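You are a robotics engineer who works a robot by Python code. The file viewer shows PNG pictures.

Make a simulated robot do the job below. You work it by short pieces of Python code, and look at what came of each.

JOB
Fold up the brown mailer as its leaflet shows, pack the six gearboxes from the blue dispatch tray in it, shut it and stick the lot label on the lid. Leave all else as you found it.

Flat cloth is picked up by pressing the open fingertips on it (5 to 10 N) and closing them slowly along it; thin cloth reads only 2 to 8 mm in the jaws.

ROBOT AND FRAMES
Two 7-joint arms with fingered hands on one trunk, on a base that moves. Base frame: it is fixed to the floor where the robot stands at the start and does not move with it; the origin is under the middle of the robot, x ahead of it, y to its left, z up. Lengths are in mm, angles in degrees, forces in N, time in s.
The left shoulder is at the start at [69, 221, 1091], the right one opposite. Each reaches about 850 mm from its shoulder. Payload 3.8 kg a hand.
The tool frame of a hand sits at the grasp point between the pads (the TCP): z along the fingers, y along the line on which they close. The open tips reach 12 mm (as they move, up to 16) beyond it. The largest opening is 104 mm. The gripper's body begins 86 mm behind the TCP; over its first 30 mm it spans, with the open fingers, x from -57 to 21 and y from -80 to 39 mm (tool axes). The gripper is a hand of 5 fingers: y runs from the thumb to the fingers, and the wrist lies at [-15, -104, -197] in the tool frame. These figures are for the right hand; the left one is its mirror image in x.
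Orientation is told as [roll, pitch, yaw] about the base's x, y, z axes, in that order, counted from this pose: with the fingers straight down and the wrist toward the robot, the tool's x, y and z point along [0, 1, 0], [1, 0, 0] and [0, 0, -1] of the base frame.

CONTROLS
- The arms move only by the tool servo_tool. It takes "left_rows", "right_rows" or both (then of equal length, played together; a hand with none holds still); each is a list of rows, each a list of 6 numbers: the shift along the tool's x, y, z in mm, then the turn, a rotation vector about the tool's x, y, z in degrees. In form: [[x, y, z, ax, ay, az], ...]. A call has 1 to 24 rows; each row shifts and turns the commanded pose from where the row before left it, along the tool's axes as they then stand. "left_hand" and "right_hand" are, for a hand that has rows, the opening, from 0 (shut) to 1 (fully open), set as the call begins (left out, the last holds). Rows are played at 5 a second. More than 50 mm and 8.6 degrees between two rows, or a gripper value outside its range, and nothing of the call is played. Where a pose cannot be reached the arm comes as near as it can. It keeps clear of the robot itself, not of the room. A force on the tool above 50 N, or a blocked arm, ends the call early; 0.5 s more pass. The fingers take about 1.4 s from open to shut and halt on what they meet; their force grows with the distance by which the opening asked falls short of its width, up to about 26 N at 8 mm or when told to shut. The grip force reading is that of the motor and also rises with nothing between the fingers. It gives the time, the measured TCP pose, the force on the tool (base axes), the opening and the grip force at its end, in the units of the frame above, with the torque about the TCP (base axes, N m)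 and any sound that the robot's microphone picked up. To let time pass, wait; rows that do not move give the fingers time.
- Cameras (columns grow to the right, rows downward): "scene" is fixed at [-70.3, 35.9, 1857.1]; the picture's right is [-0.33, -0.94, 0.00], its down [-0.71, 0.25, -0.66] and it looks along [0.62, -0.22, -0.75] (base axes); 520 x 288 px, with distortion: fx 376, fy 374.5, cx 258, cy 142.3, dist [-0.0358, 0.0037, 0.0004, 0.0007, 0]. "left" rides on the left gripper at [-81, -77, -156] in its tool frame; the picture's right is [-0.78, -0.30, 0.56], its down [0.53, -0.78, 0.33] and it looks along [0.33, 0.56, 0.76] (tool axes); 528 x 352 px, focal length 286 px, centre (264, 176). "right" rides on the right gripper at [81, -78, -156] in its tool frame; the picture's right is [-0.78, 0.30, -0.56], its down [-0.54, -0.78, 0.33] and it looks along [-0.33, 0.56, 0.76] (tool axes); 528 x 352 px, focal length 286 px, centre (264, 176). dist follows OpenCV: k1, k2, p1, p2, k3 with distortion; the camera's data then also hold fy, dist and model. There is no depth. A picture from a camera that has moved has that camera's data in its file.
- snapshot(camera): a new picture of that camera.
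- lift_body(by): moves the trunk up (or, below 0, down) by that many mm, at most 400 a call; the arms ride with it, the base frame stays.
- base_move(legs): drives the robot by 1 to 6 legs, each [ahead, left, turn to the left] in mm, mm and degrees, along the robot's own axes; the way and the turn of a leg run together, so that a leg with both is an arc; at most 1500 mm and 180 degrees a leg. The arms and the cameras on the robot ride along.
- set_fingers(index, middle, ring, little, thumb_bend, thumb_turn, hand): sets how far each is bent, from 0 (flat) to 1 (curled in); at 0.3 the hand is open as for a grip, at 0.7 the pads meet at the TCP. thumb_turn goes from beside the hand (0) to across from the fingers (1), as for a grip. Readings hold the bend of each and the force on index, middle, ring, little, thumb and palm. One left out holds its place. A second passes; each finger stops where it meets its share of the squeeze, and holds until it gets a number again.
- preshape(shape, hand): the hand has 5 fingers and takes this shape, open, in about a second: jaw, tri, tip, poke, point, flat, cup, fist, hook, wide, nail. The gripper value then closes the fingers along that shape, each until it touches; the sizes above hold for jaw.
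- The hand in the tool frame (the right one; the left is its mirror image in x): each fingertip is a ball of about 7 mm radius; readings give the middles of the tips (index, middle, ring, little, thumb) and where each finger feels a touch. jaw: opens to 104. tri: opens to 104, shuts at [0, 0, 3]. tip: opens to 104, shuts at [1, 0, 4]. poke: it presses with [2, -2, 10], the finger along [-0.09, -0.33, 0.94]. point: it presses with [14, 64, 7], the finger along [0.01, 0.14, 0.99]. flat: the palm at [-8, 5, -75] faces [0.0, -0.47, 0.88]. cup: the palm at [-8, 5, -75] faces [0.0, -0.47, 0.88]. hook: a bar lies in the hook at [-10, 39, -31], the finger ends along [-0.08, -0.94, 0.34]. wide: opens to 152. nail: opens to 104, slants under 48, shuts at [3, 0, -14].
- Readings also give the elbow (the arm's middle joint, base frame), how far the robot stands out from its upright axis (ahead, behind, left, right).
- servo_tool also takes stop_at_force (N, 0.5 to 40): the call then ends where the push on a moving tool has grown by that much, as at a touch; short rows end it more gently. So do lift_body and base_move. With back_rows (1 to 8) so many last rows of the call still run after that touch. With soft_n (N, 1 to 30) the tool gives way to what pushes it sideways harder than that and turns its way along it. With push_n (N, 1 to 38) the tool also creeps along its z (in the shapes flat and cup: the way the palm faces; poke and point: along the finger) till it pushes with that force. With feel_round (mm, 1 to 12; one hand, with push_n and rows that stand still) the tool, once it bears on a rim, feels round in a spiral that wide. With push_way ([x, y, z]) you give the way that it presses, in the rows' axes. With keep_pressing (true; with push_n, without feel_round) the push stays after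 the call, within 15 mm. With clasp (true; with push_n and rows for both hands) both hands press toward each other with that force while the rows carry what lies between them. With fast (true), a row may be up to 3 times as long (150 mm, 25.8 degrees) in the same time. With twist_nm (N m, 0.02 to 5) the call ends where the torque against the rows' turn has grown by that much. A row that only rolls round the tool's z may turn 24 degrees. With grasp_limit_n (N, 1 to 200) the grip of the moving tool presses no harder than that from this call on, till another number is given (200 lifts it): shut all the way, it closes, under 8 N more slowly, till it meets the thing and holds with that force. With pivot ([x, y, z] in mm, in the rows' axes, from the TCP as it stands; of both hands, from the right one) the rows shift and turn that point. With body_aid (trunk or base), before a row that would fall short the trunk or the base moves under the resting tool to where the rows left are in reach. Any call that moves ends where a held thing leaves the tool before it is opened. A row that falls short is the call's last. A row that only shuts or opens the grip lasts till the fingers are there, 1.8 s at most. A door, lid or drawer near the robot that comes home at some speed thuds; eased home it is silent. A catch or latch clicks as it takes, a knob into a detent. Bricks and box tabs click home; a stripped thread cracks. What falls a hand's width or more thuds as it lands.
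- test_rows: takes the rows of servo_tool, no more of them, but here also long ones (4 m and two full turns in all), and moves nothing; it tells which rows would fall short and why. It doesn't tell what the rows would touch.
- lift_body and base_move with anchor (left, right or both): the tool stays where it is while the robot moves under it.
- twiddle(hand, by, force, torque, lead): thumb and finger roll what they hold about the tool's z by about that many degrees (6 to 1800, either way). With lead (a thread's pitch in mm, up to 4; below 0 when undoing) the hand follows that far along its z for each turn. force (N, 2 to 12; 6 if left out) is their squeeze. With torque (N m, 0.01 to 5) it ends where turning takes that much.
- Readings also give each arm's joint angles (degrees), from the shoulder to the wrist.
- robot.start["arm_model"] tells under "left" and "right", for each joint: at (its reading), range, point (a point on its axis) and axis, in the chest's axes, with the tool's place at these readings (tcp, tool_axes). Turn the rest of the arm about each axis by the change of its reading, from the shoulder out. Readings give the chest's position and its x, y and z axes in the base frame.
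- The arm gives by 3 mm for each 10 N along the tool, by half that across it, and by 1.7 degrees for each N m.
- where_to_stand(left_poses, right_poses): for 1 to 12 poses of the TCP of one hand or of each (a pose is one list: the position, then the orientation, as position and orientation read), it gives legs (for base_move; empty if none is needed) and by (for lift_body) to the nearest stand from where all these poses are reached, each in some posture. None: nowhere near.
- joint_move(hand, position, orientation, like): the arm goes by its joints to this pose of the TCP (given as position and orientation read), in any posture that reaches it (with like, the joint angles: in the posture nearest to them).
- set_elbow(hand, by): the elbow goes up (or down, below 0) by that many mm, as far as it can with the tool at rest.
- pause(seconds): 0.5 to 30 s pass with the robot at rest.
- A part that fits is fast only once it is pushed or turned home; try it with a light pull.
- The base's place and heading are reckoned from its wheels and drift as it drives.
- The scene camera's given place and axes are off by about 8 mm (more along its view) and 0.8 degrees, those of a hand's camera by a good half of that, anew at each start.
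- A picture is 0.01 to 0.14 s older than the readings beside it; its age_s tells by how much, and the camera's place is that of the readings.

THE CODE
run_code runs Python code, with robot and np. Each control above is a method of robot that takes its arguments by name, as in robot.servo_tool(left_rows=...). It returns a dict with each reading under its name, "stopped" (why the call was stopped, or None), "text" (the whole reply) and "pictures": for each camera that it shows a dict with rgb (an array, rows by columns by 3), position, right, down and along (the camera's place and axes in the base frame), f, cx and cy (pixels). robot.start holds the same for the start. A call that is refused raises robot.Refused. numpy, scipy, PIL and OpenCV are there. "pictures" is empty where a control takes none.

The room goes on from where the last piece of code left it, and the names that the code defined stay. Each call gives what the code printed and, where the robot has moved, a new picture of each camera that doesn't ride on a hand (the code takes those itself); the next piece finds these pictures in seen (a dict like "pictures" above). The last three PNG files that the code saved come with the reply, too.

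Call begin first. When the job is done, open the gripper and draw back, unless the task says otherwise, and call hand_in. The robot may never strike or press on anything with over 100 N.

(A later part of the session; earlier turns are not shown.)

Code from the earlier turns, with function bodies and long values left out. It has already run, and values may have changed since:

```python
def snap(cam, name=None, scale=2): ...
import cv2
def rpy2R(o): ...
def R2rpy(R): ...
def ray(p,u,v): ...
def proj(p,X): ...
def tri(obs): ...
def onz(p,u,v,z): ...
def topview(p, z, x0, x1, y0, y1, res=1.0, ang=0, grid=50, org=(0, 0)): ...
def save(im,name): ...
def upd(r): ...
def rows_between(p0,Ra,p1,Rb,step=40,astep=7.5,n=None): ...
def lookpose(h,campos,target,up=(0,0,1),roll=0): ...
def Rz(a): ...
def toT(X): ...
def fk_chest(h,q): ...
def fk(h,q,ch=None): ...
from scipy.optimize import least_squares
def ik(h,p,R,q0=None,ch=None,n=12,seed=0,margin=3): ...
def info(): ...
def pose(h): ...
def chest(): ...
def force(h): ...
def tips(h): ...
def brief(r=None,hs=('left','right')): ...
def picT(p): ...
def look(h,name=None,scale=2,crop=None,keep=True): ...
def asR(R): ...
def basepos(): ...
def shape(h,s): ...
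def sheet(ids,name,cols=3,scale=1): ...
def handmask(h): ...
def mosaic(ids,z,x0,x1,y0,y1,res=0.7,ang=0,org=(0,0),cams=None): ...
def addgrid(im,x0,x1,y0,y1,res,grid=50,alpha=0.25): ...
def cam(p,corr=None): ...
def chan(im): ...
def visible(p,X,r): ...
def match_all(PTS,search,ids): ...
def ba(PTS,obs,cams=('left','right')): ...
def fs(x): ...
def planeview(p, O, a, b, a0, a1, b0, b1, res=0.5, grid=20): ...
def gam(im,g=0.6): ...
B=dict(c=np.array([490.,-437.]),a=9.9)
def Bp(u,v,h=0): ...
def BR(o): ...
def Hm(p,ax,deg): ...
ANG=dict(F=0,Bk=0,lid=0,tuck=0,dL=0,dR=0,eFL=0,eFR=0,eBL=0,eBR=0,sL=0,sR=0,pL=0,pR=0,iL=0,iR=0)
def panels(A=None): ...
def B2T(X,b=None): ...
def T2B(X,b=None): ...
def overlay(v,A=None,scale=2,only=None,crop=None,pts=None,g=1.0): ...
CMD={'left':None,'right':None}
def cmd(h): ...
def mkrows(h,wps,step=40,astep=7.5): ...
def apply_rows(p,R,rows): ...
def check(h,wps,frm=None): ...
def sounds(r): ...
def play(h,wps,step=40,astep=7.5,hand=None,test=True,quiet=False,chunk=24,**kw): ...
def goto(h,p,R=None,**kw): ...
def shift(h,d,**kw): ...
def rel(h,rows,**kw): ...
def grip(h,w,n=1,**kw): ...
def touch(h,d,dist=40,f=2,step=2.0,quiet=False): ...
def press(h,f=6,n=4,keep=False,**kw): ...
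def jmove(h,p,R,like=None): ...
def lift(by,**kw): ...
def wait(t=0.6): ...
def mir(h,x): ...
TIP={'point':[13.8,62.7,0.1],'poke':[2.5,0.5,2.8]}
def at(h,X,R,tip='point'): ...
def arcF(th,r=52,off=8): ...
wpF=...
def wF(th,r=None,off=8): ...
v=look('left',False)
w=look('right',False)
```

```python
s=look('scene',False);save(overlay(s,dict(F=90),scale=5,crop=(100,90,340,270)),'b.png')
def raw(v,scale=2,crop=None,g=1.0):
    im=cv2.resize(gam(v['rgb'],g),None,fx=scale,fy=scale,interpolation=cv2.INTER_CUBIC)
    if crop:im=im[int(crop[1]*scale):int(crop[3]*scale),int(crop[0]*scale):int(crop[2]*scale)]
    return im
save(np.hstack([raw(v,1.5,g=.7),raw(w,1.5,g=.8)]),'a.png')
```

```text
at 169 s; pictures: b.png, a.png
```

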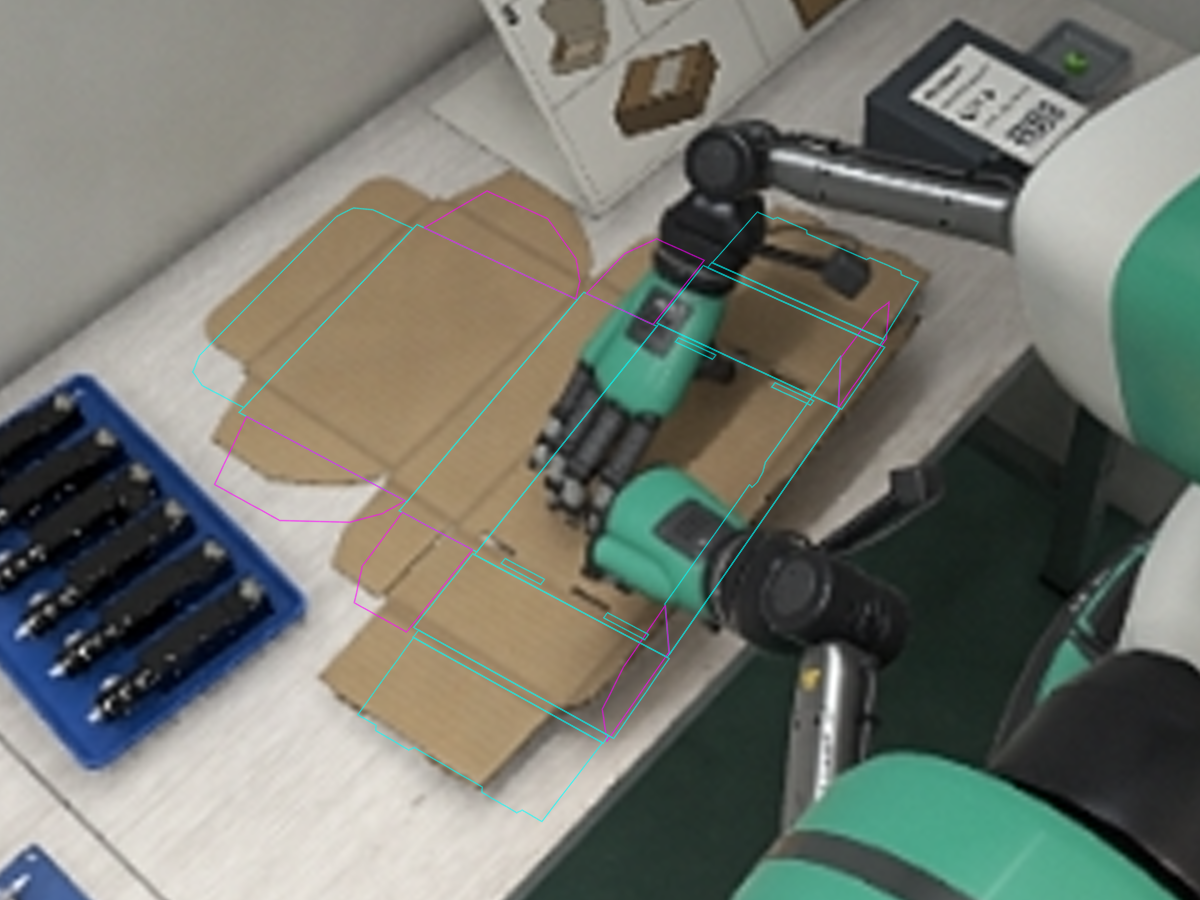

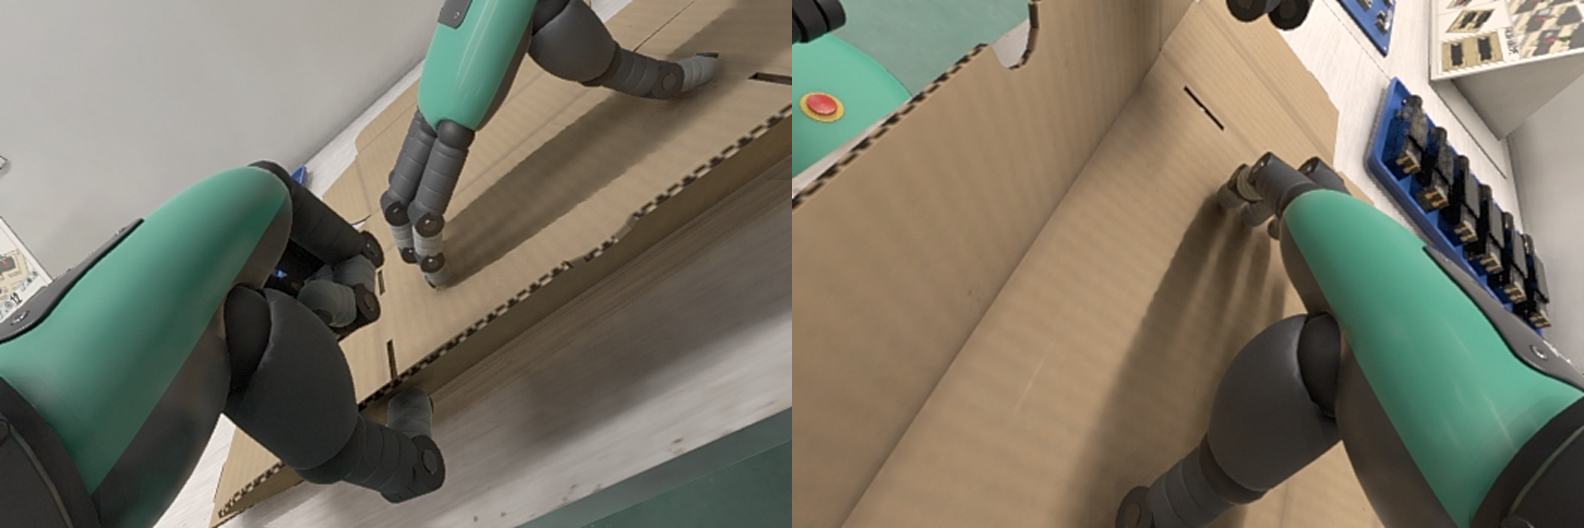

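```python
r=play('left',[wF(t) for t in (80,70,60,50,40)]+[at('left',Bp(-150,85,25),BR([0,-20,-12]),'thumb')],step=10,stop_at_force=8)
r=press('right',22,n=6,keep=True)
r=goto('left',*at('left',Bp(-170,110,60),BR([0,-20,-12]),'thumb'))
v=look('left',False);w=look('right',False);s=look('scene',False)
save(np.hstack([overlay(v,dict(F=30),1.5,g=.7),overlay(w,dict(F=30),1.5,g=.8)]),'a.png');save(overlay(s,dict(F=30),scale=5,crop=(100,90,340,270)),'b.png')
```

```text
t=173.0 stop=None
 left: p=[ 364.7 -377.7  802.8] o=[ -0.3 -19.6  -2. ] F=[-0.7 -0.2 -0.2] w=36.7 g=0.0 ff=[0.1, 0.0, 0.0, 0.0, 0.0, 0.0] q=[  1  12 -60 105 -46 -66  68]
t=174.4 stop=None
 right: p=[ 499.1 -453.8  774.3] o=[-0.9 -1.3 94.9] F=[-1.4 -4.  21.4] w=152.3 g=0.1 ff=[0.0, 11.6, 0.1, 0.1, 10.2, 0.0] q=[ 37  21 -35  59  74 -76 -86]
t=176.0 stop=None
 left: p=[ 340.7 -356.9  839.6] o=[ -0.3 -19.7  -2. ] F=[-0.6 -0.2 -1. ] w=36.7 g=0.1 ff=[0.0, 0.1, 0.0, 0.0, 0.1, 0.1] q=[ -2  17 -60 116 -45 -70  64]
at 176 s; pictures: scene, a.png, b.png
```

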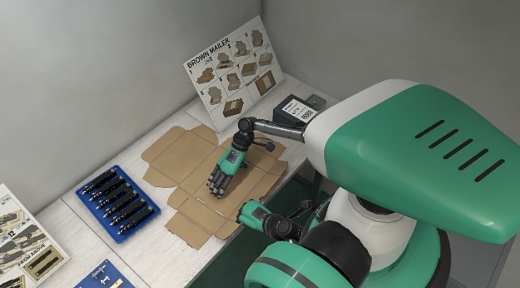

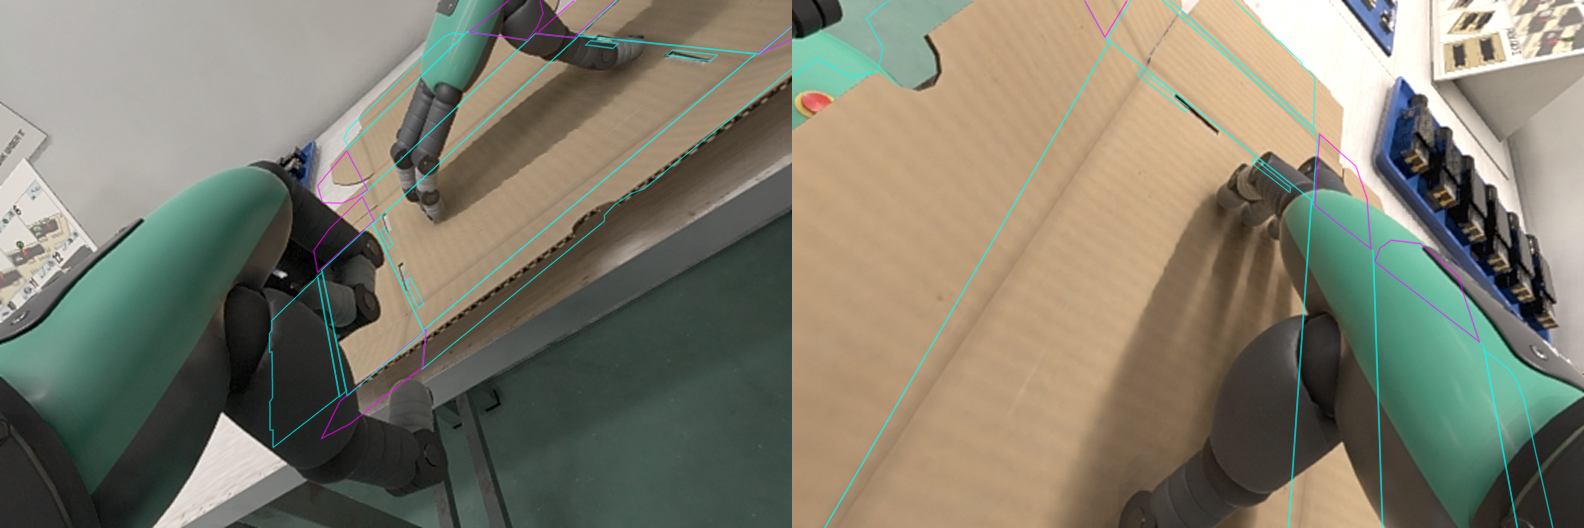

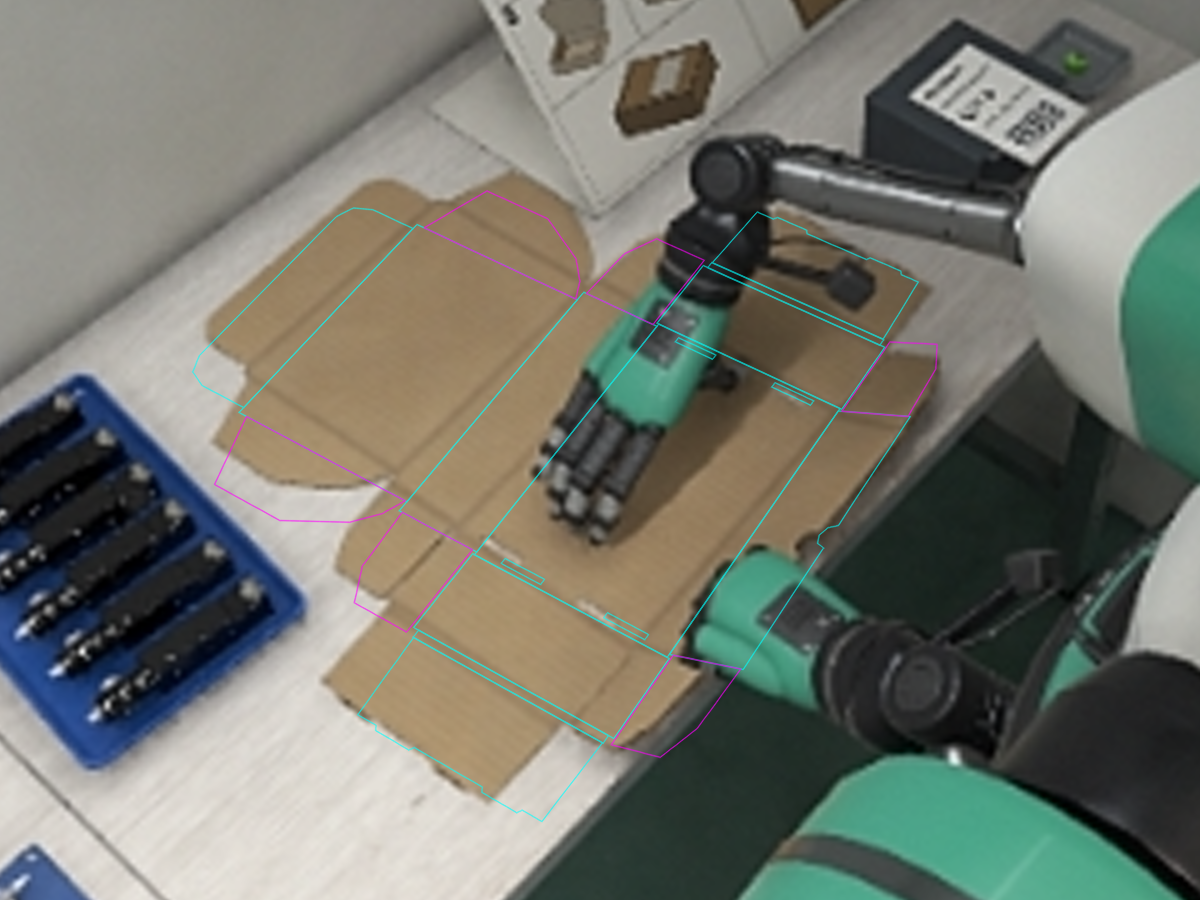

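```python
def px(v,u,w,scale,org=(0,0),off=(0,0)): return (v,np.array([(u-off[0]+.5)/scale-.5+org[0],(w-off[1]+.5)/scale-.5+org[1]]))
def fit(items,angs=(),posefree=True,apply=True):
    # items: ((view,uv),panel,(u,v))
    def unpack(x):
        b=dict(c=x[:2].copy(),a=x[2]) if posefree else B
        return b,{k:x[3+i] for i,k in enumerate(angs)}
    def f(x):
        b,A=unpack(x);T=panels(A)[1];res=[]
        for (v,uv),k,q in items:
            X=B2T((T[k]@np.array([q[0],q[1],0.8,1]))[:3],b);res+=list(proj(cam(v),X)[0]-uv)
        return np.r_[res,(x-x0)*0.003]
    x0=np.r_[B['c'],B['a'],[ANG[k] for k in angs]].astype(float)
    s=least_squares(f,x0,loss='soft_l1');b,A=unpack(s.x)
    print('fit',b,{k:round(float(a),1) for k,a in A.items()},'res',np.abs(s.fun[:2*len(items)]).reshape(-1,2).max(1))
    if apply:B.update(b);ANG.update({k:float(a) for k,a in A.items()})
so=(100,90);ANG['F']=30
fit([(px(s,326,681,5,so),'iL',(70.5,248)),(px(s,490,800,5,so),'iL',(-70.5,248)),(px(s,929,287,5,so),'iR',(-70.5,-248)),(px(s,515,173,5,so),'dR',(265,-160)),(px(s,213,441,5,so),'dL',(265,160)),(px(s,504,548,5,so),'base',(41,109)),(px(s,597,611,5,so),'base',(-41,109)),
 (px(v,687,56,1.5),'base',(-41,-109)),(px(v,573,232,1.5),'F',(-141,10)),(px(w,1197,114,1.5,off=(792,0)),'base',(-41,109)),(px(w,930,37,1.5,off=(792,0)),'F',(-141,10)),(px(w,888,88,1.5,off=(792,0)),'F',(-141,-10))],['F'])
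save(np.hstack([overlay(v,None,1.5,g=.7),overlay(w,None,1.5,g=.8)]),'a.png');print(T2B(tips('right')))
```

```text
fit {'c': array([ 502.9, -436.9]), 'a': np.float64(4.522458151734462)} {'F': 25.6} res [ 0.9  0.6  0.9  1.1  0.3  0.7  0.4  2.7  0.8  1.4  1.5 10.4]
[[ -11.9   66.4   11.5]
 [   4.6   67.4   10.5]
 [  20.6   67.3   13.7]
 [  39.3   60.9   35. ]
 [  -4.6 -101.1    8.4]]
at 176 s; pictures: a.png
```

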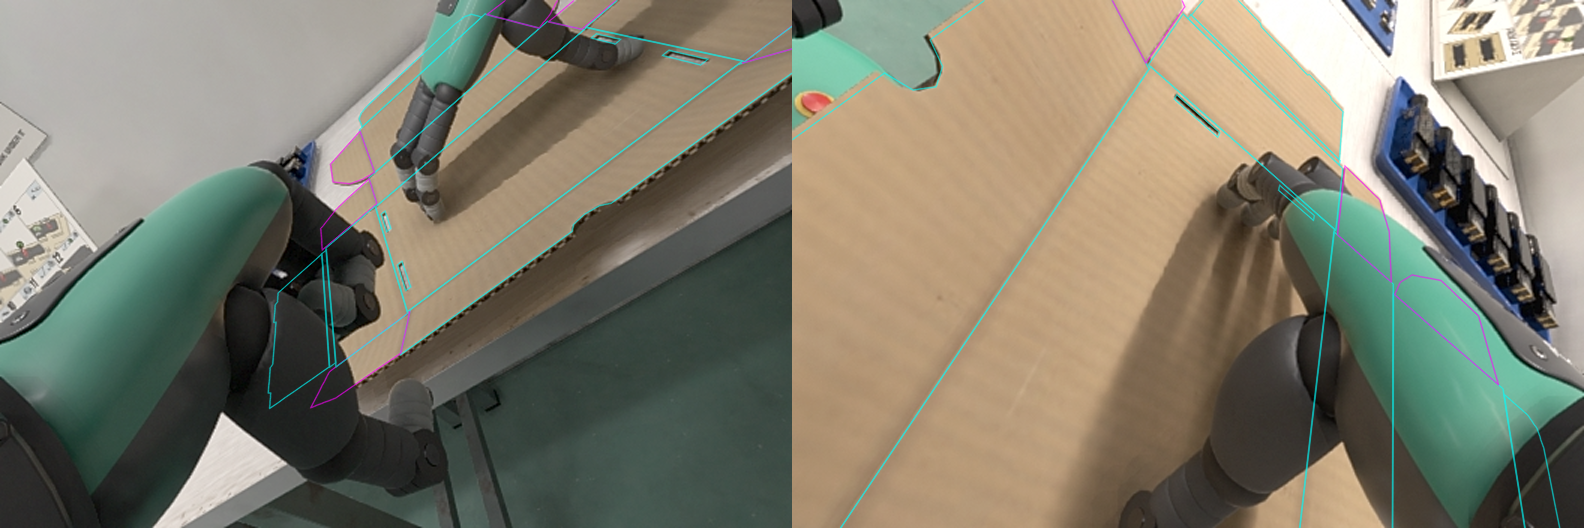

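```python
def wF(th,r=None,off=8,v=72):
    u,h_=arcF(th,r=r or (57 if th<40 else 55),off=off);return at('left',Bp(u,v,h_),BR([0,-20,-8]),'thumb')
r=play('left',[at('left',Bp(-155,72,15),BR([0,-20,-8]),'thumb'),wF(22)],step=15,stop_at_force=6)
r=play('left',[wF(t) for t in range(30,126,8)]+[wF(128)],chunk=2,stop_at_force=12)
v=look('left',False);w=look('right',False);save(np.hstack([overlay(v,dict(F=125),scale=1.5,g=.7),overlay(w,dict(F=125),scale=1.5)]),'a.png');brief();print(T2B(tips('left')))
```

```text
t=180.0 stop=None
 left: p=[ 402.  -375.1  792.2] o=[ -0.6 -19.7  -2.9] F=[-0.3  0.5 -0.1] w=36.7 g=0.1 ff=[0.1, 0.0, 0.1, 0.0, 0.0, 0.0] q=[  6  11 -57  99 -42 -62  68]
   0 [ 408.4 -374.7  807.2] F [-0.2  0.1 -3.5] [0.0, 0.0, 0.0, 0.0, 2.7, 0.0]
   2 [ 418.4 -372.5  817.5] F [-2.8  0.8 -5. ] [0.0, 0.0, 0.0, 0.0, 4.8, 0.0]
   4 [ 430.  -373.2  826.7] F [-3.5  0.  -4.8] [0.0, 0.0, 0.1, 0.0, 4.9, 0.1]
   6 [ 443.6 -370.9  831.7] F [-5.3 -0.2 -2.9] [0.1, 0.0, 0.0, 0.0, 4.8, 0.1]
   8 [ 460.8 -370.8  833.9] F [-4.3  0.4 -0.2] [0.0, 0.0, 0.0, 0.0, 4.4, 0.1]
   10 [ 476.3 -368.9  832.7] F [-5.3 -0.2  0.9] [0.1, 0.0, 0.0, 0.0, 7.1, 0.0]
   12 [ 482.6 -370.1  830.5] F [-7.   0.8  0.4] [0.0, 0.1, 0.0, 0.0, 8.2, 0.0]
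t=187.4 stop=None
 left: p=[ 482.6 -370.1  830.5] o=[ -0.8 -19.6  -3. ] F=[-7.   0.8  0.4] w=38.2 g=3.8 ff=[0.0, 0.1, 0.0, 0.0, 8.2, 0.0] q=[ 16   8 -52  94 -30 -60  60]
t=187.4 stop=None
 left: p=[ 482.6 -370.1  830.5] o=[ -0.8 -19.6  -3. ] F=[-7.   0.8  0.4] w=38.2 g=3.8 ff=[0.0, 0.1, 0.0, 0.0, 8.2, 0.0] q=[ 16   8 -52  94 -30 -60  60]
 right: p=[ 500.  -453.   774.3] o=[-0.9 -1.7 94.8] F=[ 0.5 -1.9 19.7] w=151.8 g=0.1 ff=[0.0, 11.1, 0.0, 0.1, 9.1, 0.1] q=[ 37  21 -35  59  74 -76 -86]
[[-39.3  67.2 102.9]
 [-32.7  80.3  92.7]
 [-35.8  97.5  98.6]
 [-37.9 108.4 104.6]
 [-51.2  71.1  51.2]]
at 187 s; pictures: scene, a.png
```

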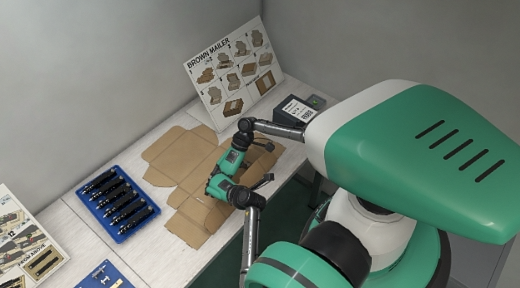

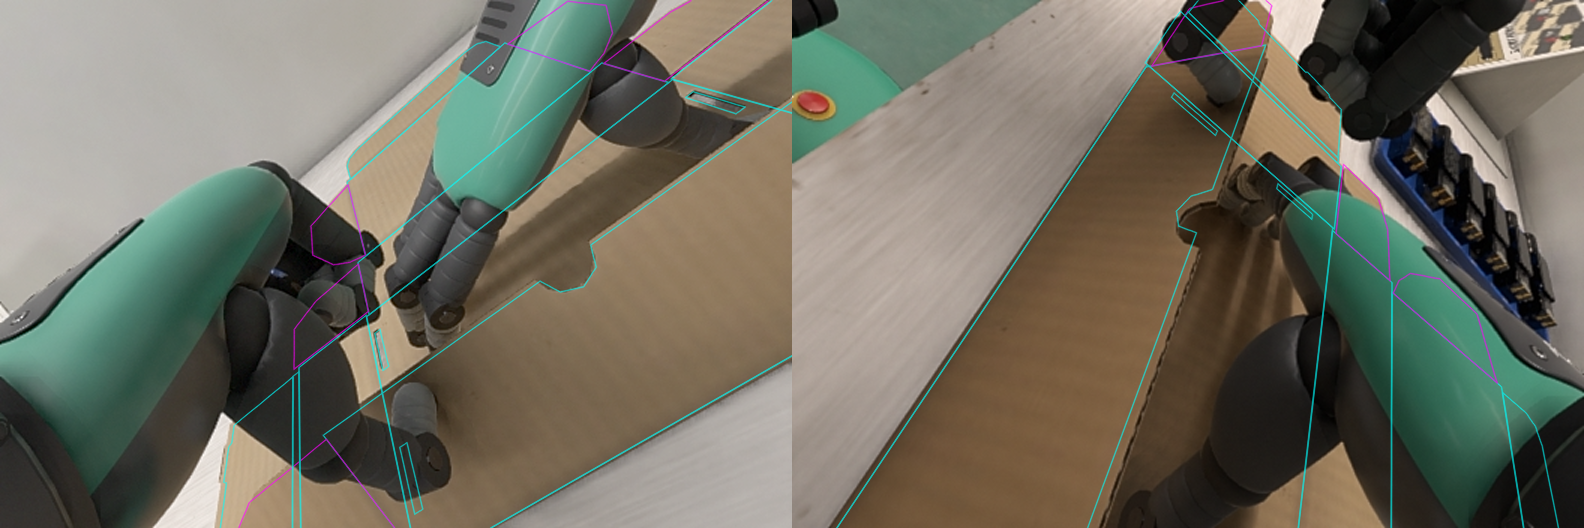

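```python
for i in range(2):
    r=wait(2);print(force('left'),r['left_finger forces'])
r=play('left',[wF(t) for t in (120,110,100,90,80,70,60)],chunk=1)
v=look('left',False);w=look('right',False);save(np.hstack([overlay(v,dict(F=85),scale=1.5,g=.7),overlay(w,dict(F=85),scale=1.5)]),'a.png')
```

```text
[-5.7 -1.2  0. ] [0.0, 0.1, 0.1, 0.0, 7.4, 0.1]
[-5.2 -0.8 -0.8] [0.1, 0.1, 0.0, 0.0, 6.9, 0.1]
   0 [ 478.9 -369.3  832.5] F [-1.9 -0.8  2.6] [0.0, 0.0, 0.0, 0.1, 2.9, 0.0]
   1 [ 470.3 -369.3  833.4] F [-0.1 -0.3  1.6] [0.1, 0.0, 0.0, 0.0, 2.3, 0.1]
   2 [ 460.7 -368.7  834.1] F [-0.3  0.2  0.6] [0.0, 0.1, 0.0, 0.0, 0.6, 0.1]
   3 [ 450.3 -370.4  835.3] F [0.2 0.1 0.2] [0.0, 0.1, 0.0, 0.0, 0.1, 0.0]
   4 [ 441.2 -371.5  832.5] F [-0.  -0.2  0.1] [0.0, 0.0, 0.1, 0.1, 0.0, 0.0]
   5 [ 432.  -372.8  829.5] F [0.7 0.2 0.9] [0.0, 0.0, 0.0, 0.0, 0.0, 0.0]
   6 [ 423.1 -374.3  823.1] F [ 0.2 -0.7 -0.6] [0.0, 0.1, 0.1, 0.1, 0.1, 0.0]
t=195.9 stop=None
 left: p=[ 423.1 -374.3  823.1] o=[ -0.6 -19.7  -2.9] F=[ 0.2 -0.7 -0.6] w=36.7 g=0.1 ff=[0.0, 0.1, 0.1, 0.1, 0.1, 0.0] q=[  8  10 -55 102 -37 -64  62]
at 196 s; pictures: scene, a.png
```

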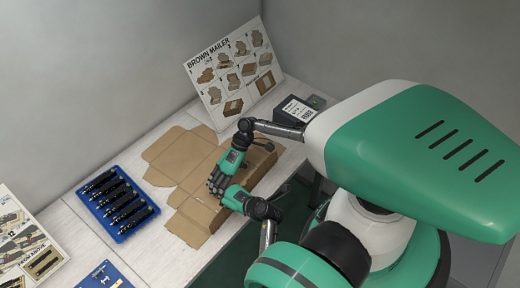

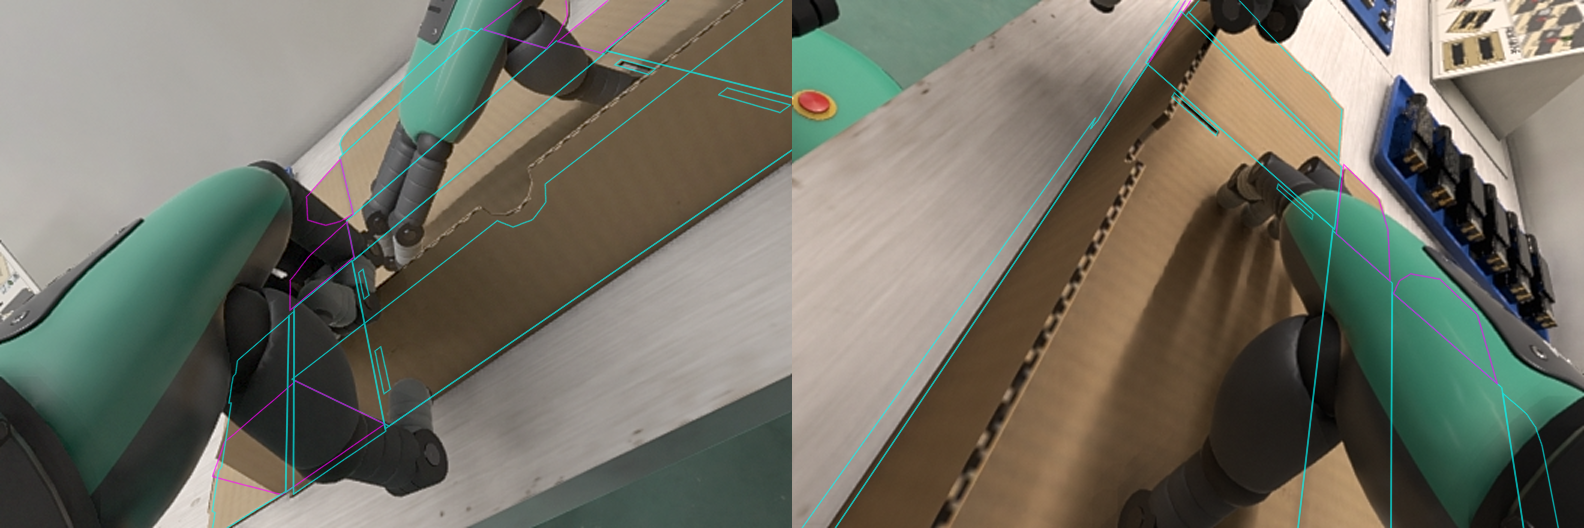

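```python
ANG['F']=98
fit([(px(v,529,168,1.5),'F',(-141,-10)),(px(v,480,208,1.5),'F',(-141,10)),(px(w,1140,160,1.5,off=(792,0)),'F',(-141,-10))],['F'],posefree=False)
wait(15)
v2=look('left',False);w2=look('right',False);save(np.hstack([overlay(v2,None,scale=1.5,g=.7),overlay(w2,None,scale=1.5)]),'a.png')
```

```text
fit {'c': array([ 502.9, -436.9]), 'a': np.float64(4.522458151734462)} {'F': 98.2} res [1.8 3.5 3. ]
at 211 s; pictures: scene, a.png
```

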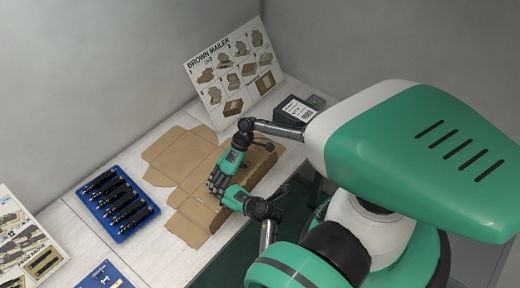

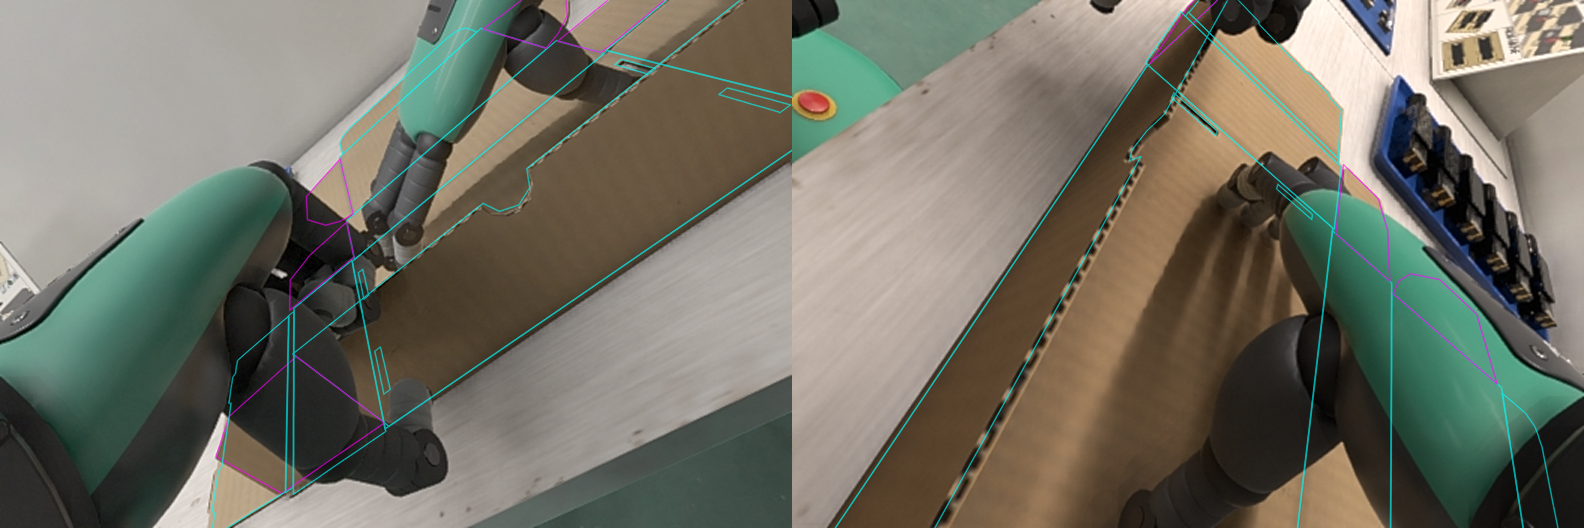

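```python
TIP['knuckle']=[1.4,-55,-18]
def wK(th,r=52,v=99):
    u,h_=arcF(th,r=r,off=-10.5);return at('left',Bp(u,v,h_),BR([0,-12,0]),'knuckle')
r=play('left',[at('left',Bp(-140,90,100),BR([0,-12,0]),'knuckle'),at('left',Bp(-48,99,100),BR([0,-12,0]),'knuckle')])
r=play('left',[at('left',Bp(-48,99,52),BR([0,-12,0]),'knuckle')],step=10,stop_at_force=3)
if not r['stopped']:
    r=play('left',[wK(t) for t in (98,90,82,74,68,63)],chunk=1,stop_at_force=9)
    r=play('left',[wK(t) for t in (72,80,88,96,104)],chunk=1)
v=look('left',False);w=look('right',False);save(np.hstack([overlay(v,dict(F=90),scale=1.5,g=.7),overlay(w,dict(F=90),scale=1.5)]),'a.png')
```

```text
t=212.8 stop=None
 left: p=[ 507.3 -333.   873.4] o=[ -0.3 -12.    4.5] F=[-0.4  0.3 -0.3] w=36.7 g=0.1 ff=[0.1, 0.1, 0.0, 0.1, 0.1, 0.0] q=[ 24   9 -48  98 -17 -76  55]
t=215.3 stop=None
 left: p=[ 505.7 -334.8  824.9] o=[ -0.3 -12.    4.5] F=[-0.3 -0.5 -0.3] w=36.7 g=0.0 ff=[0.1, 0.0, 0.0, 0.0, 0.1, 0.0] q=[ 22   9 -50  91 -20 -69  60]
   0 [ 494.9 -336.   824.6] F [-0.2  0.  -0.3] [0.1, 0.0, 0.1, 0.0, 0.1, 0.0]
   1 [ 487.7 -335.9  825.8] F [0.5 0.5 0.6] [0.1, 0.0, 0.0, 0.0, 0.4, 0.1]
   2 [ 480.9 -335.1  826.2] F [-0.2  0.5 -0.1] [0.1, 0.1, 0.0, 0.0, 0.7, 0.1]
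   3 [ 473.9 -335.8  826.7] F [ 1.7 -0.2  0.1] [0.1, 0.0, 0.1, 0.0, 1.1, 0.0]
   4 [ 468.3 -337.   826.6] F [ 1.5 -0.1 -0.3] [0.0, 0.0, 0.0, 0.0, 1.6, 0.0]
   5 [ 463.2 -338.2  825.5] F [ 1.7  0.9 -0.6] [0.1, 0.0, 0.0, 0.0, 1.7, 0.0]
t=219.6 stop=None
 left: p=[ 463.2 -338.2  825.5] o=[ -0.4 -11.9   4.3] F=[ 1.7  0.9 -0.6] w=35.5 g=0.3 ff=[0.1, 0.0, 0.0, 0.0, 1.7, 0.0] q=[ 17  11 -52  99 -24 -72  61]
   0 [ 471.2 -337.7  824.7] F [0.5 0.8 1. ] [0.0, 0.0, 0.1, 0.1, 0.6, 0.0]
   1 [ 477.8 -336.6  826.7] F [ 0.4 -0.1 -0.1] [0.0, 0.0, 0.1, 0.0, 0.5, 0.1]
   2 [ 485.5 -336.4  824.6] F [-0.1  0.2  0.2] [0.1, 0.1, 0.0, 0.1, 0.1, 0.0]
   3 [ 492.5 -335.8  823.4] F [0.4 0.9 0.2] [0.0, 0.0, 0.1, 0.1, 0.0, 0.0]
   4 [ 499.6 -335.   821.3] F [-0.  -0.4 -0.6] [0.0, 0.0, 0.0, 0.0, 0.0, 0.0]
t=222.9 stop=None
 left: p=[ 499.6 -335.   821.3] o=[ -0.3 -11.8   4.4] F=[-0.  -0.4 -0.6] w=36.6 g=0.0 ff=[0.0, 0.0, 0.0, 0.0, 0.0, 0.0] q=[ 21   9 -51  92 -21 -69  61]
at 223 s; pictures: scene, a.png
```

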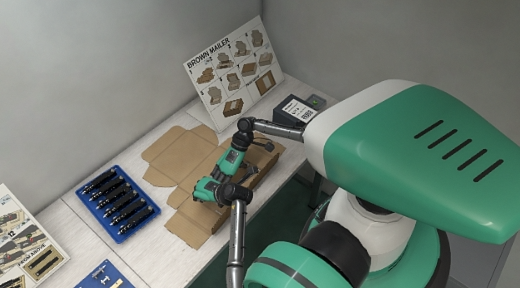

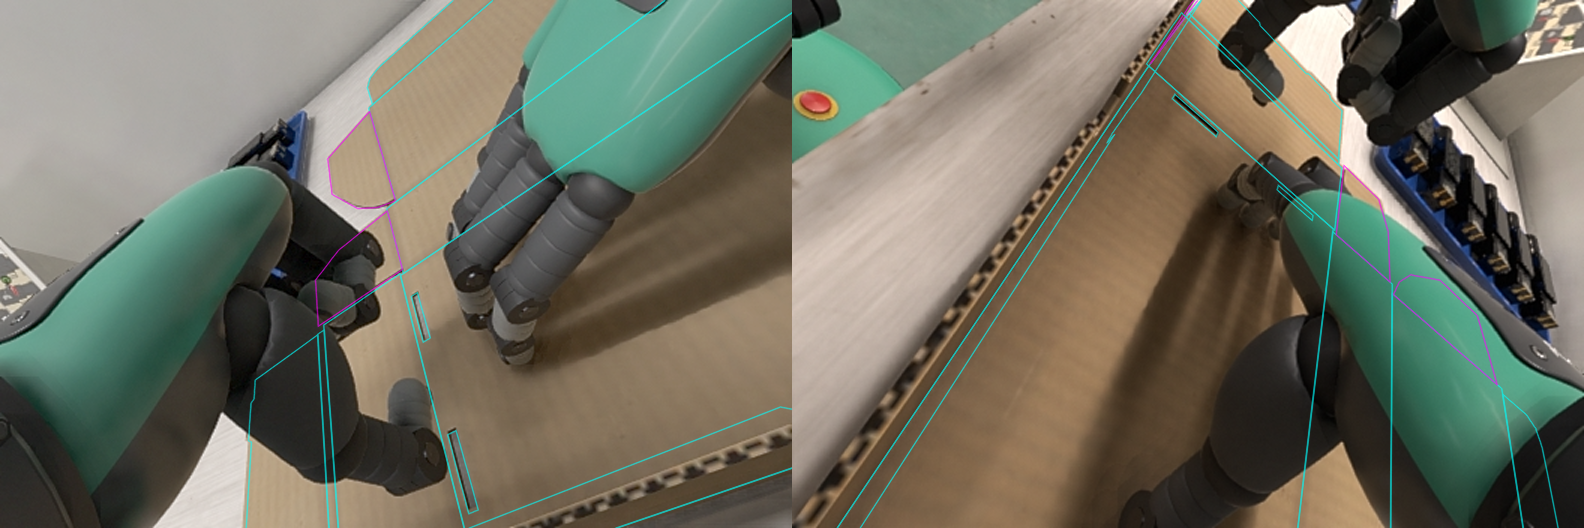

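```python
def fit(items,angs=(),posefree=True,apply=True):
    def unpack(x):
        b=dict(c=x[:2].copy(),a=float(x[2])) if posefree else B
        return b,{k:x[3+i] for i,k in enumerate(angs)}
    def f(x):
        b,A=unpack(x);T=panels(A)[1];res=[]
        for (v,uv),k,q in items:
            q=np.array(q,float)
            if q.ndim==1:
                X=B2T((T[k]@np.array([q[0],q[1],0.8,1]))[:3],b);res+=list(proj(cam(v),X)[0]-uv)
            else:
                X1,X2=[B2T((T[k]@np.array([a[0],a[1],0.8,1]))[:3],b) for a in q];o,d=ray(cam(v),*uv)
                n=np.cross(X1-o,X2-o);n/=np.linalg.norm(n);res+=[v['f']*(n@d),0]
        return np.r_[res,(x-x0)*0.003]
    x0=np.r_[B['c'],B['a'],[ANG[k] for k in angs]].astype(float)
    s=least_squares(f,x0,loss='soft_l1');b,A=unpack(s.x)
    print('fit',b,{k:round(float(a),1) for k,a in A.items()},'res',np.abs(s.fun[:2*len(items)]).reshape(-1,2).max(1))
    if apply:B.update(b);ANG.update({k:float(a) for k,a in A.items()})
FT=[(-141,-112),(-141,112)]
fit([(px(v,600,499,1.5),'F',FT),(px(v,780,438,1.5),'F',FT),(px(w,880,432,1.5,off=(792,0)),'F',FT),(px(w,1140,65,1.5,off=(792,0)),'F',FT)],['F'],posefree=False)
```

```text
fit {'c': array([ 502.9, -436.9]), 'a': np.float64(4.522458151734462)} {'F': -106.1} res [ 3.5  1.5 29.8 16.3]
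at 223 s; pictures: none, as the robot has not moved
```

```python
def fit(items,angs=(),posefree=True,apply=True):
    def unpack(x):
        b=dict(c=x[:2].copy(),a=float(x[2])) if posefree else B
        return b,{k:x[3+i] for i,k in enumerate(angs)}
    def f(dx):
        x=x0+dx;b,A=unpack(x);T=panels(A)[1];res=[]
        for (v,uv),k,q in items:
            q=np.array(q,float)
            if q.ndim==1:
                X=B2T((T[k]@np.array([q[0],q[1],0.8,1]))[:3],b);res+=list(proj(cam(v),X)[0]-uv)
            else:
                X1,X2=[B2T((T[k]@np.array([a[0],a[1],0.8,1]))[:3],b) for a in q];o,d=ray(cam(v),*uv)
                n=np.cross(X1-o,X2-o);n/=np.linalg.norm(n);res+=[v['f']*(n@d),0]
        return np.r_[res,dx*0.003]
    x0=np.r_[B['c'],B['a'],[ANG[k] for k in angs]].astype(float)
    s=least_squares(f,np.zeros(len(x0)),loss='soft_l1',diff_step=None);b,A=unpack(x0+s.x)
    print('fit',b,{k:round(float(a),1) for k,a in A.items()},'res',np.abs(s.fun[:2*len(items)]).reshape(-1,2).max(1))
    if apply:B.update(b);ANG.update({k:float(a) for k,a in A.items()})
ANG['F']=84
fit([(px(v,600,499,1.5),'F',FT),(px(v,780,438,1.5),'F',FT),(px(w,880,432,1.5,off=(792,0)),'F',FT),(px(w,1140,65,1.5,off=(792,0)),'F',FT)],['F'],posefree=False)
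```

```text
fit {'c': array([ 502.9, -436.9]), 'a': np.float64(4.522458151734462)} {'F': 85.9} res [2.  0.1 1.2 0.3]
at 223 s; pictures: none, as the robot has not moved
```

```python
r=shift('left',[0,10,70],quiet=True)
r=goto('left',[480,-170,930],[0,0,-45])
CMD['right']=None
r=shift('right',[0,0,110])
shape('right','jaw')
r=goto('right',Bp(-79,-45,110),BR([0,0,0]),hand=0.45)
B2=dict(c=np.array([402.,-420.]),a=0.)
print(check('right',[(Bp(-79,-45,40),BR([0,0,0])),(B2T([-79,-45,40],B2),[0,0,0]),(B2T([-79,-45,25],B2),[0,10,0])]))
w=look('right',False);save(overlay(w),'a.png')
```

```text
t=225.6 stop=None
 left: p=[ 482.  -166.4  925.1] o=[ -0.6  -0.2 -45. ] F=[0.4 0.9 0. ] w=36.6 g=0.0 ff=[0.0, 0.1, 0.0, 0.0, 0.1, 0.0] q=[ 32  49 -37 108  61 -63  -8]
t=226.7 stop=None
 right: p=[ 499.6 -452.9  872.6] o=[-0.4 -0.9 94.8] F=[0.3 0.2 0.1] w=151.7 g=0.1 ff=[0.0, 0.0, 0.1, 0.0, 0.0, 0.0] q=[ 39  26 -33  76  75 -85 -72]
t=230.7 stop=None
 right: p=[ 426.3 -488.   880.7] o=[-0.1  0.6  4.6] F=[-0.4 -0.2  0.4] w=46.6 g=0.1 ff=[0.0, 0.0, 0.0, 0.0, 0.0, 0.0] q=[  2  28 -21 124  10 -78  28]
(True, 'every row is in reach\nright fingertips at the last pose, as now bent (base frame): [[540.0, -208.0, 787.0], [550.0, -222.0, 787.0], [559.0, -236.0, 791.0], [570.0, -246.0, 802.0], [492.0, -245.0, 799.0]]')
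at 231 s; pictures: scene, a.png
```

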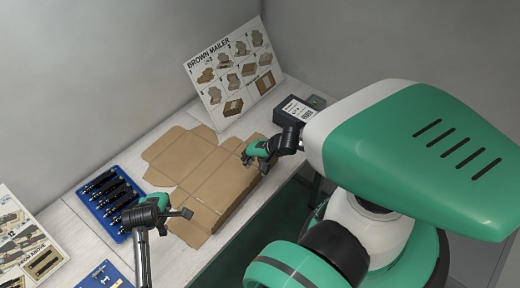

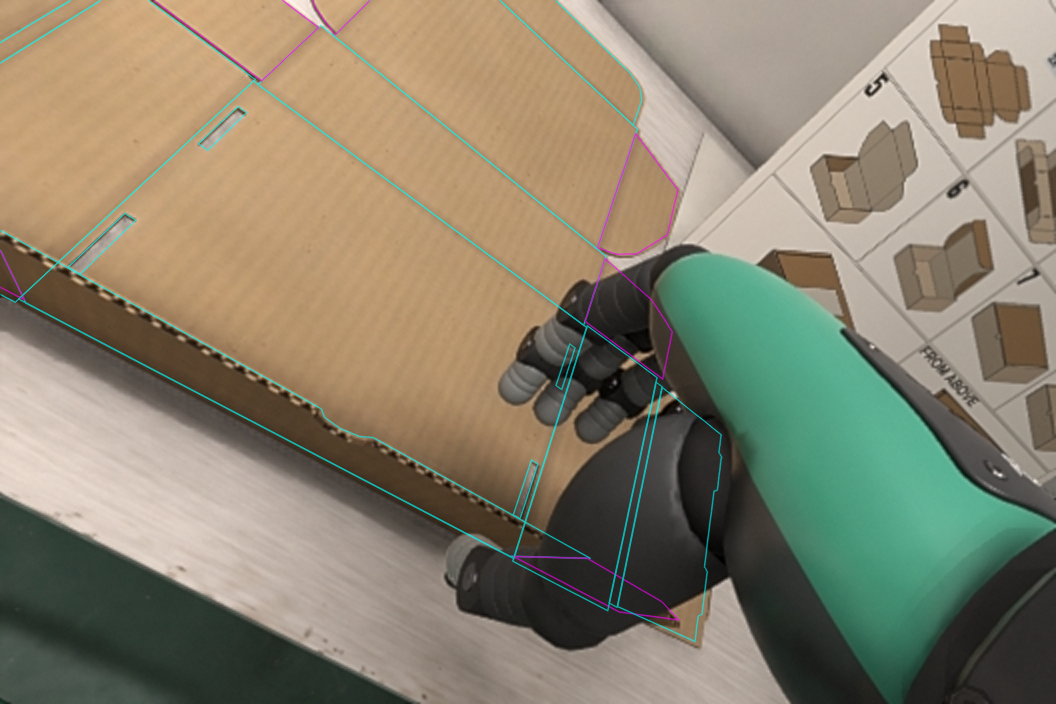

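```python
def sync(*hs):
    wait(0.5)
    for h in hs or ('left','right'): CMD[h]=pose(h)
sync()
r=goto('right',Bp(-79,-45,80),BR([0,0,0]))
r=goto('right',Bp(-79,-45,42),BR([0,0,0]),step=10,stop_at_force=3)
r=grip('right',0,4,grasp_limit_n=14);brief(r,('right',));print(r['right_fingertips'])
w=look('right',False);save(overlay(w),'a.png')
```

```text
t=231.8 stop=None
 right: p=[ 427.5 -489.7  859.1] o=[-0.4  0.1  4.8] F=[ 0.1  0.3 -0.1] w=46.6 g=0.1 ff=[0.0, 0.1, 0.1, 0.0, 0.0, 0.1] q=[  0  28 -22 122   8 -74  28]
t=233.9 stop=None
 right: p=[ 426.9 -489.6  821.9] o=[-0.4  0.1  4.8] F=[ 0.5  0.8 -1.3] w=46.6 g=0.1 ff=[0.1, 0.1, 0.0, 0.0, 0.0, 0.0] q=[ -2  27 -23 117   6 -68  29]
t=236.6 stop=None
 right: p=[ 427.  -489.3  821.8] o=[-0.3  0.1  4.8] F=[-0.7  0.1 -0.1] w=0.0 g=14.1 ff=[4.3, 5.1, 2.4, 1.9, 14.3, 0.1] q=[ -2  27 -23 117   6 -68  29]
[[6.0, 4.4, 2.9], [-9.7, 3.6, 4.2], [-28.3, 4.4, -0.4], [-42.4, 3.5, -12.5], [0.2, -7.9, 3.4]]
at 237 s; pictures: scene, a.png
```

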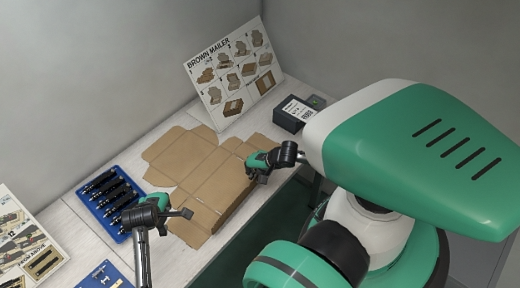

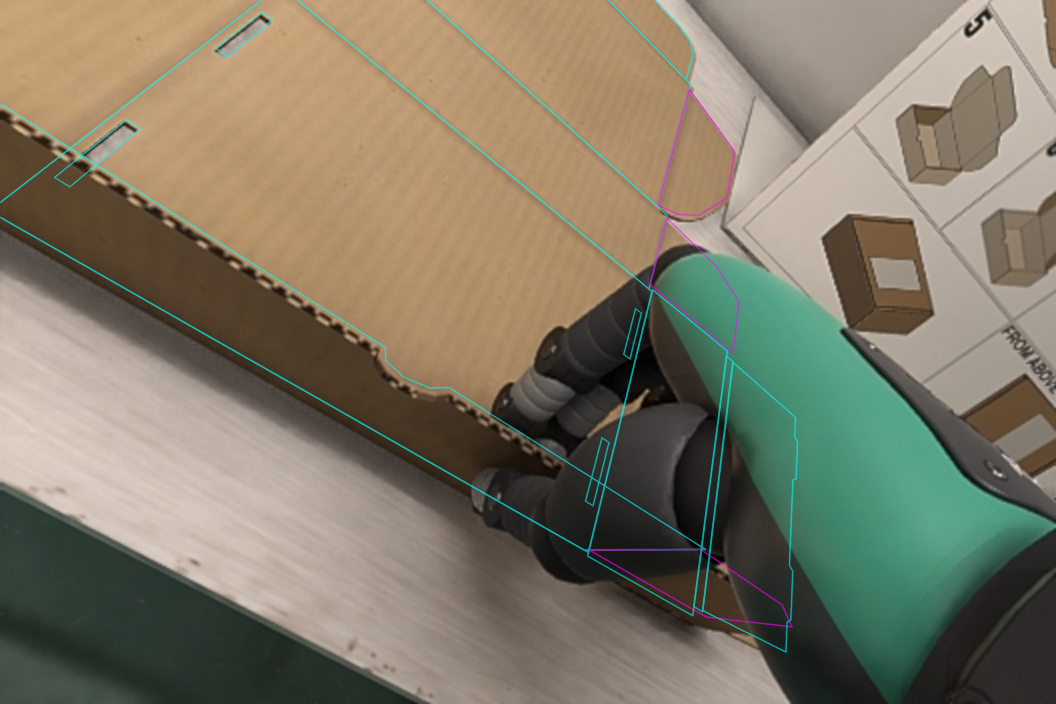

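```python
def carry(h,b_new,dz=0,**kw):
    p,R=cmd(h);pl_=T2B(p);Rl=Rz(B['a']).T@R
    r=goto(h,B2T(pl_,b_new)+[0,0,dz],Rz(b_new['a'])@Rl,**kw)
    if not r['stopped']:B.update(c=np.array(b_new['c'],float),a=float(b_new['a']))
    return r
r=carry('right',B2,dz=1,step=10,astep=1)
w=look('right',False);s=look('scene',False);save(overlay(w),'a.png');save(overlay(s,scale=4,crop=(100,90,340,288)),'b.png')
```

```text
t=239.3 stop=None
 right: p=[ 323.4 -466.   823. ] o=[-0.2  0.   0. ] F=[ 1.9 -0.2 -0.3] w=0.0 g=14.4 ff=[7.1, 4.9, 1.5, 0.1, 13.4, 0.1] q=[-20  28 -25 132 -10 -70  40]
at 239 s; pictures: scene, a.png, b.png
```

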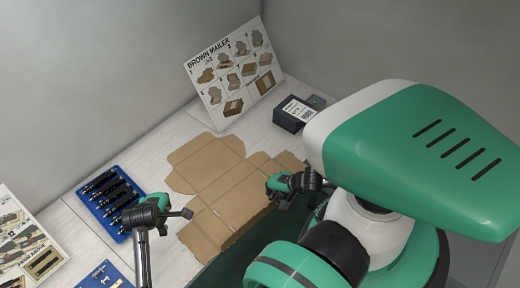

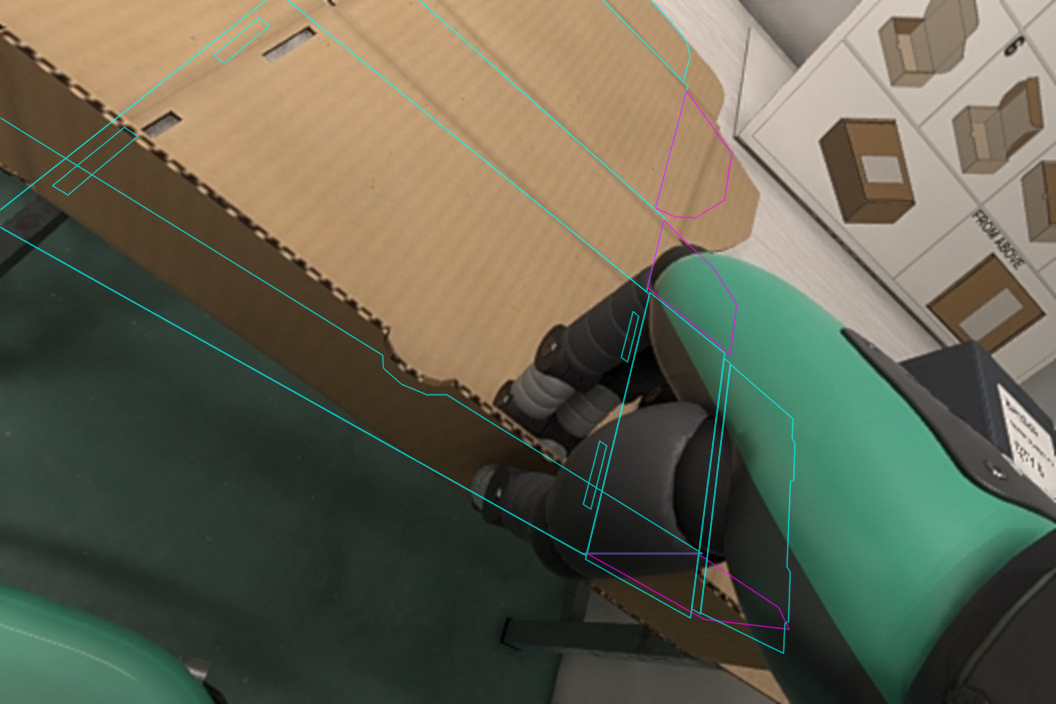

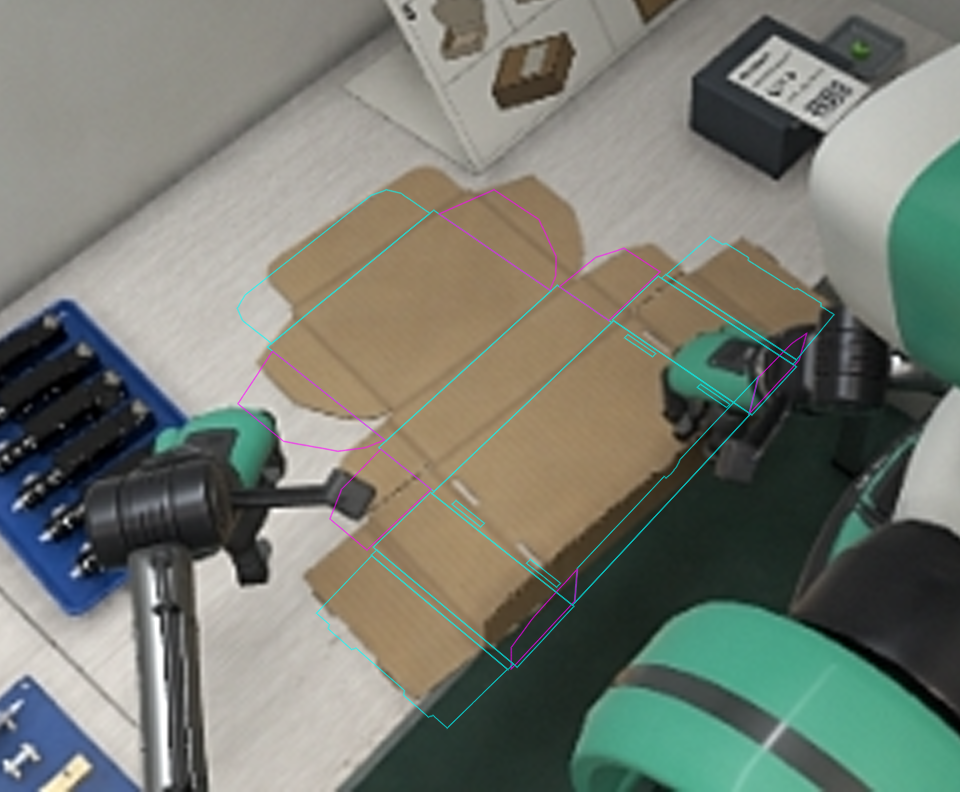

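```python
fit([(px(w,289,45,2),'base',(41,109)),(px(s,466,492,4,so),'base',(41,109)),(px(s,304,577,4,so),'iL',(70.5,248)),(px(s,418,700,4,so),'iL',(-70.5,248)),(px(s,743,238,4,so),'iR',(70.5,-248)),(px(s,532,175,4,so),'dR',(265,-160)),(px(s,256,362,4,so),'dL',(265,160)),(px(w,388,328,2),'F',(-141,10)),(px(w,100,110,2),'F',FT)],['F'])
save(overlay(w),'a.png');save(overlay(s,scale=4,crop=(100,90,340,288)),'b.png')
```

```text
fit {'c': array([ 404.4, -426.8]), 'a': -6.415334386128455} {'F': 88.5} res [0.3 0.2 0.4 0.3 0.9 0.5 0.5 1.1 1.5]
at 239 s; pictures: a.png, b.png
```

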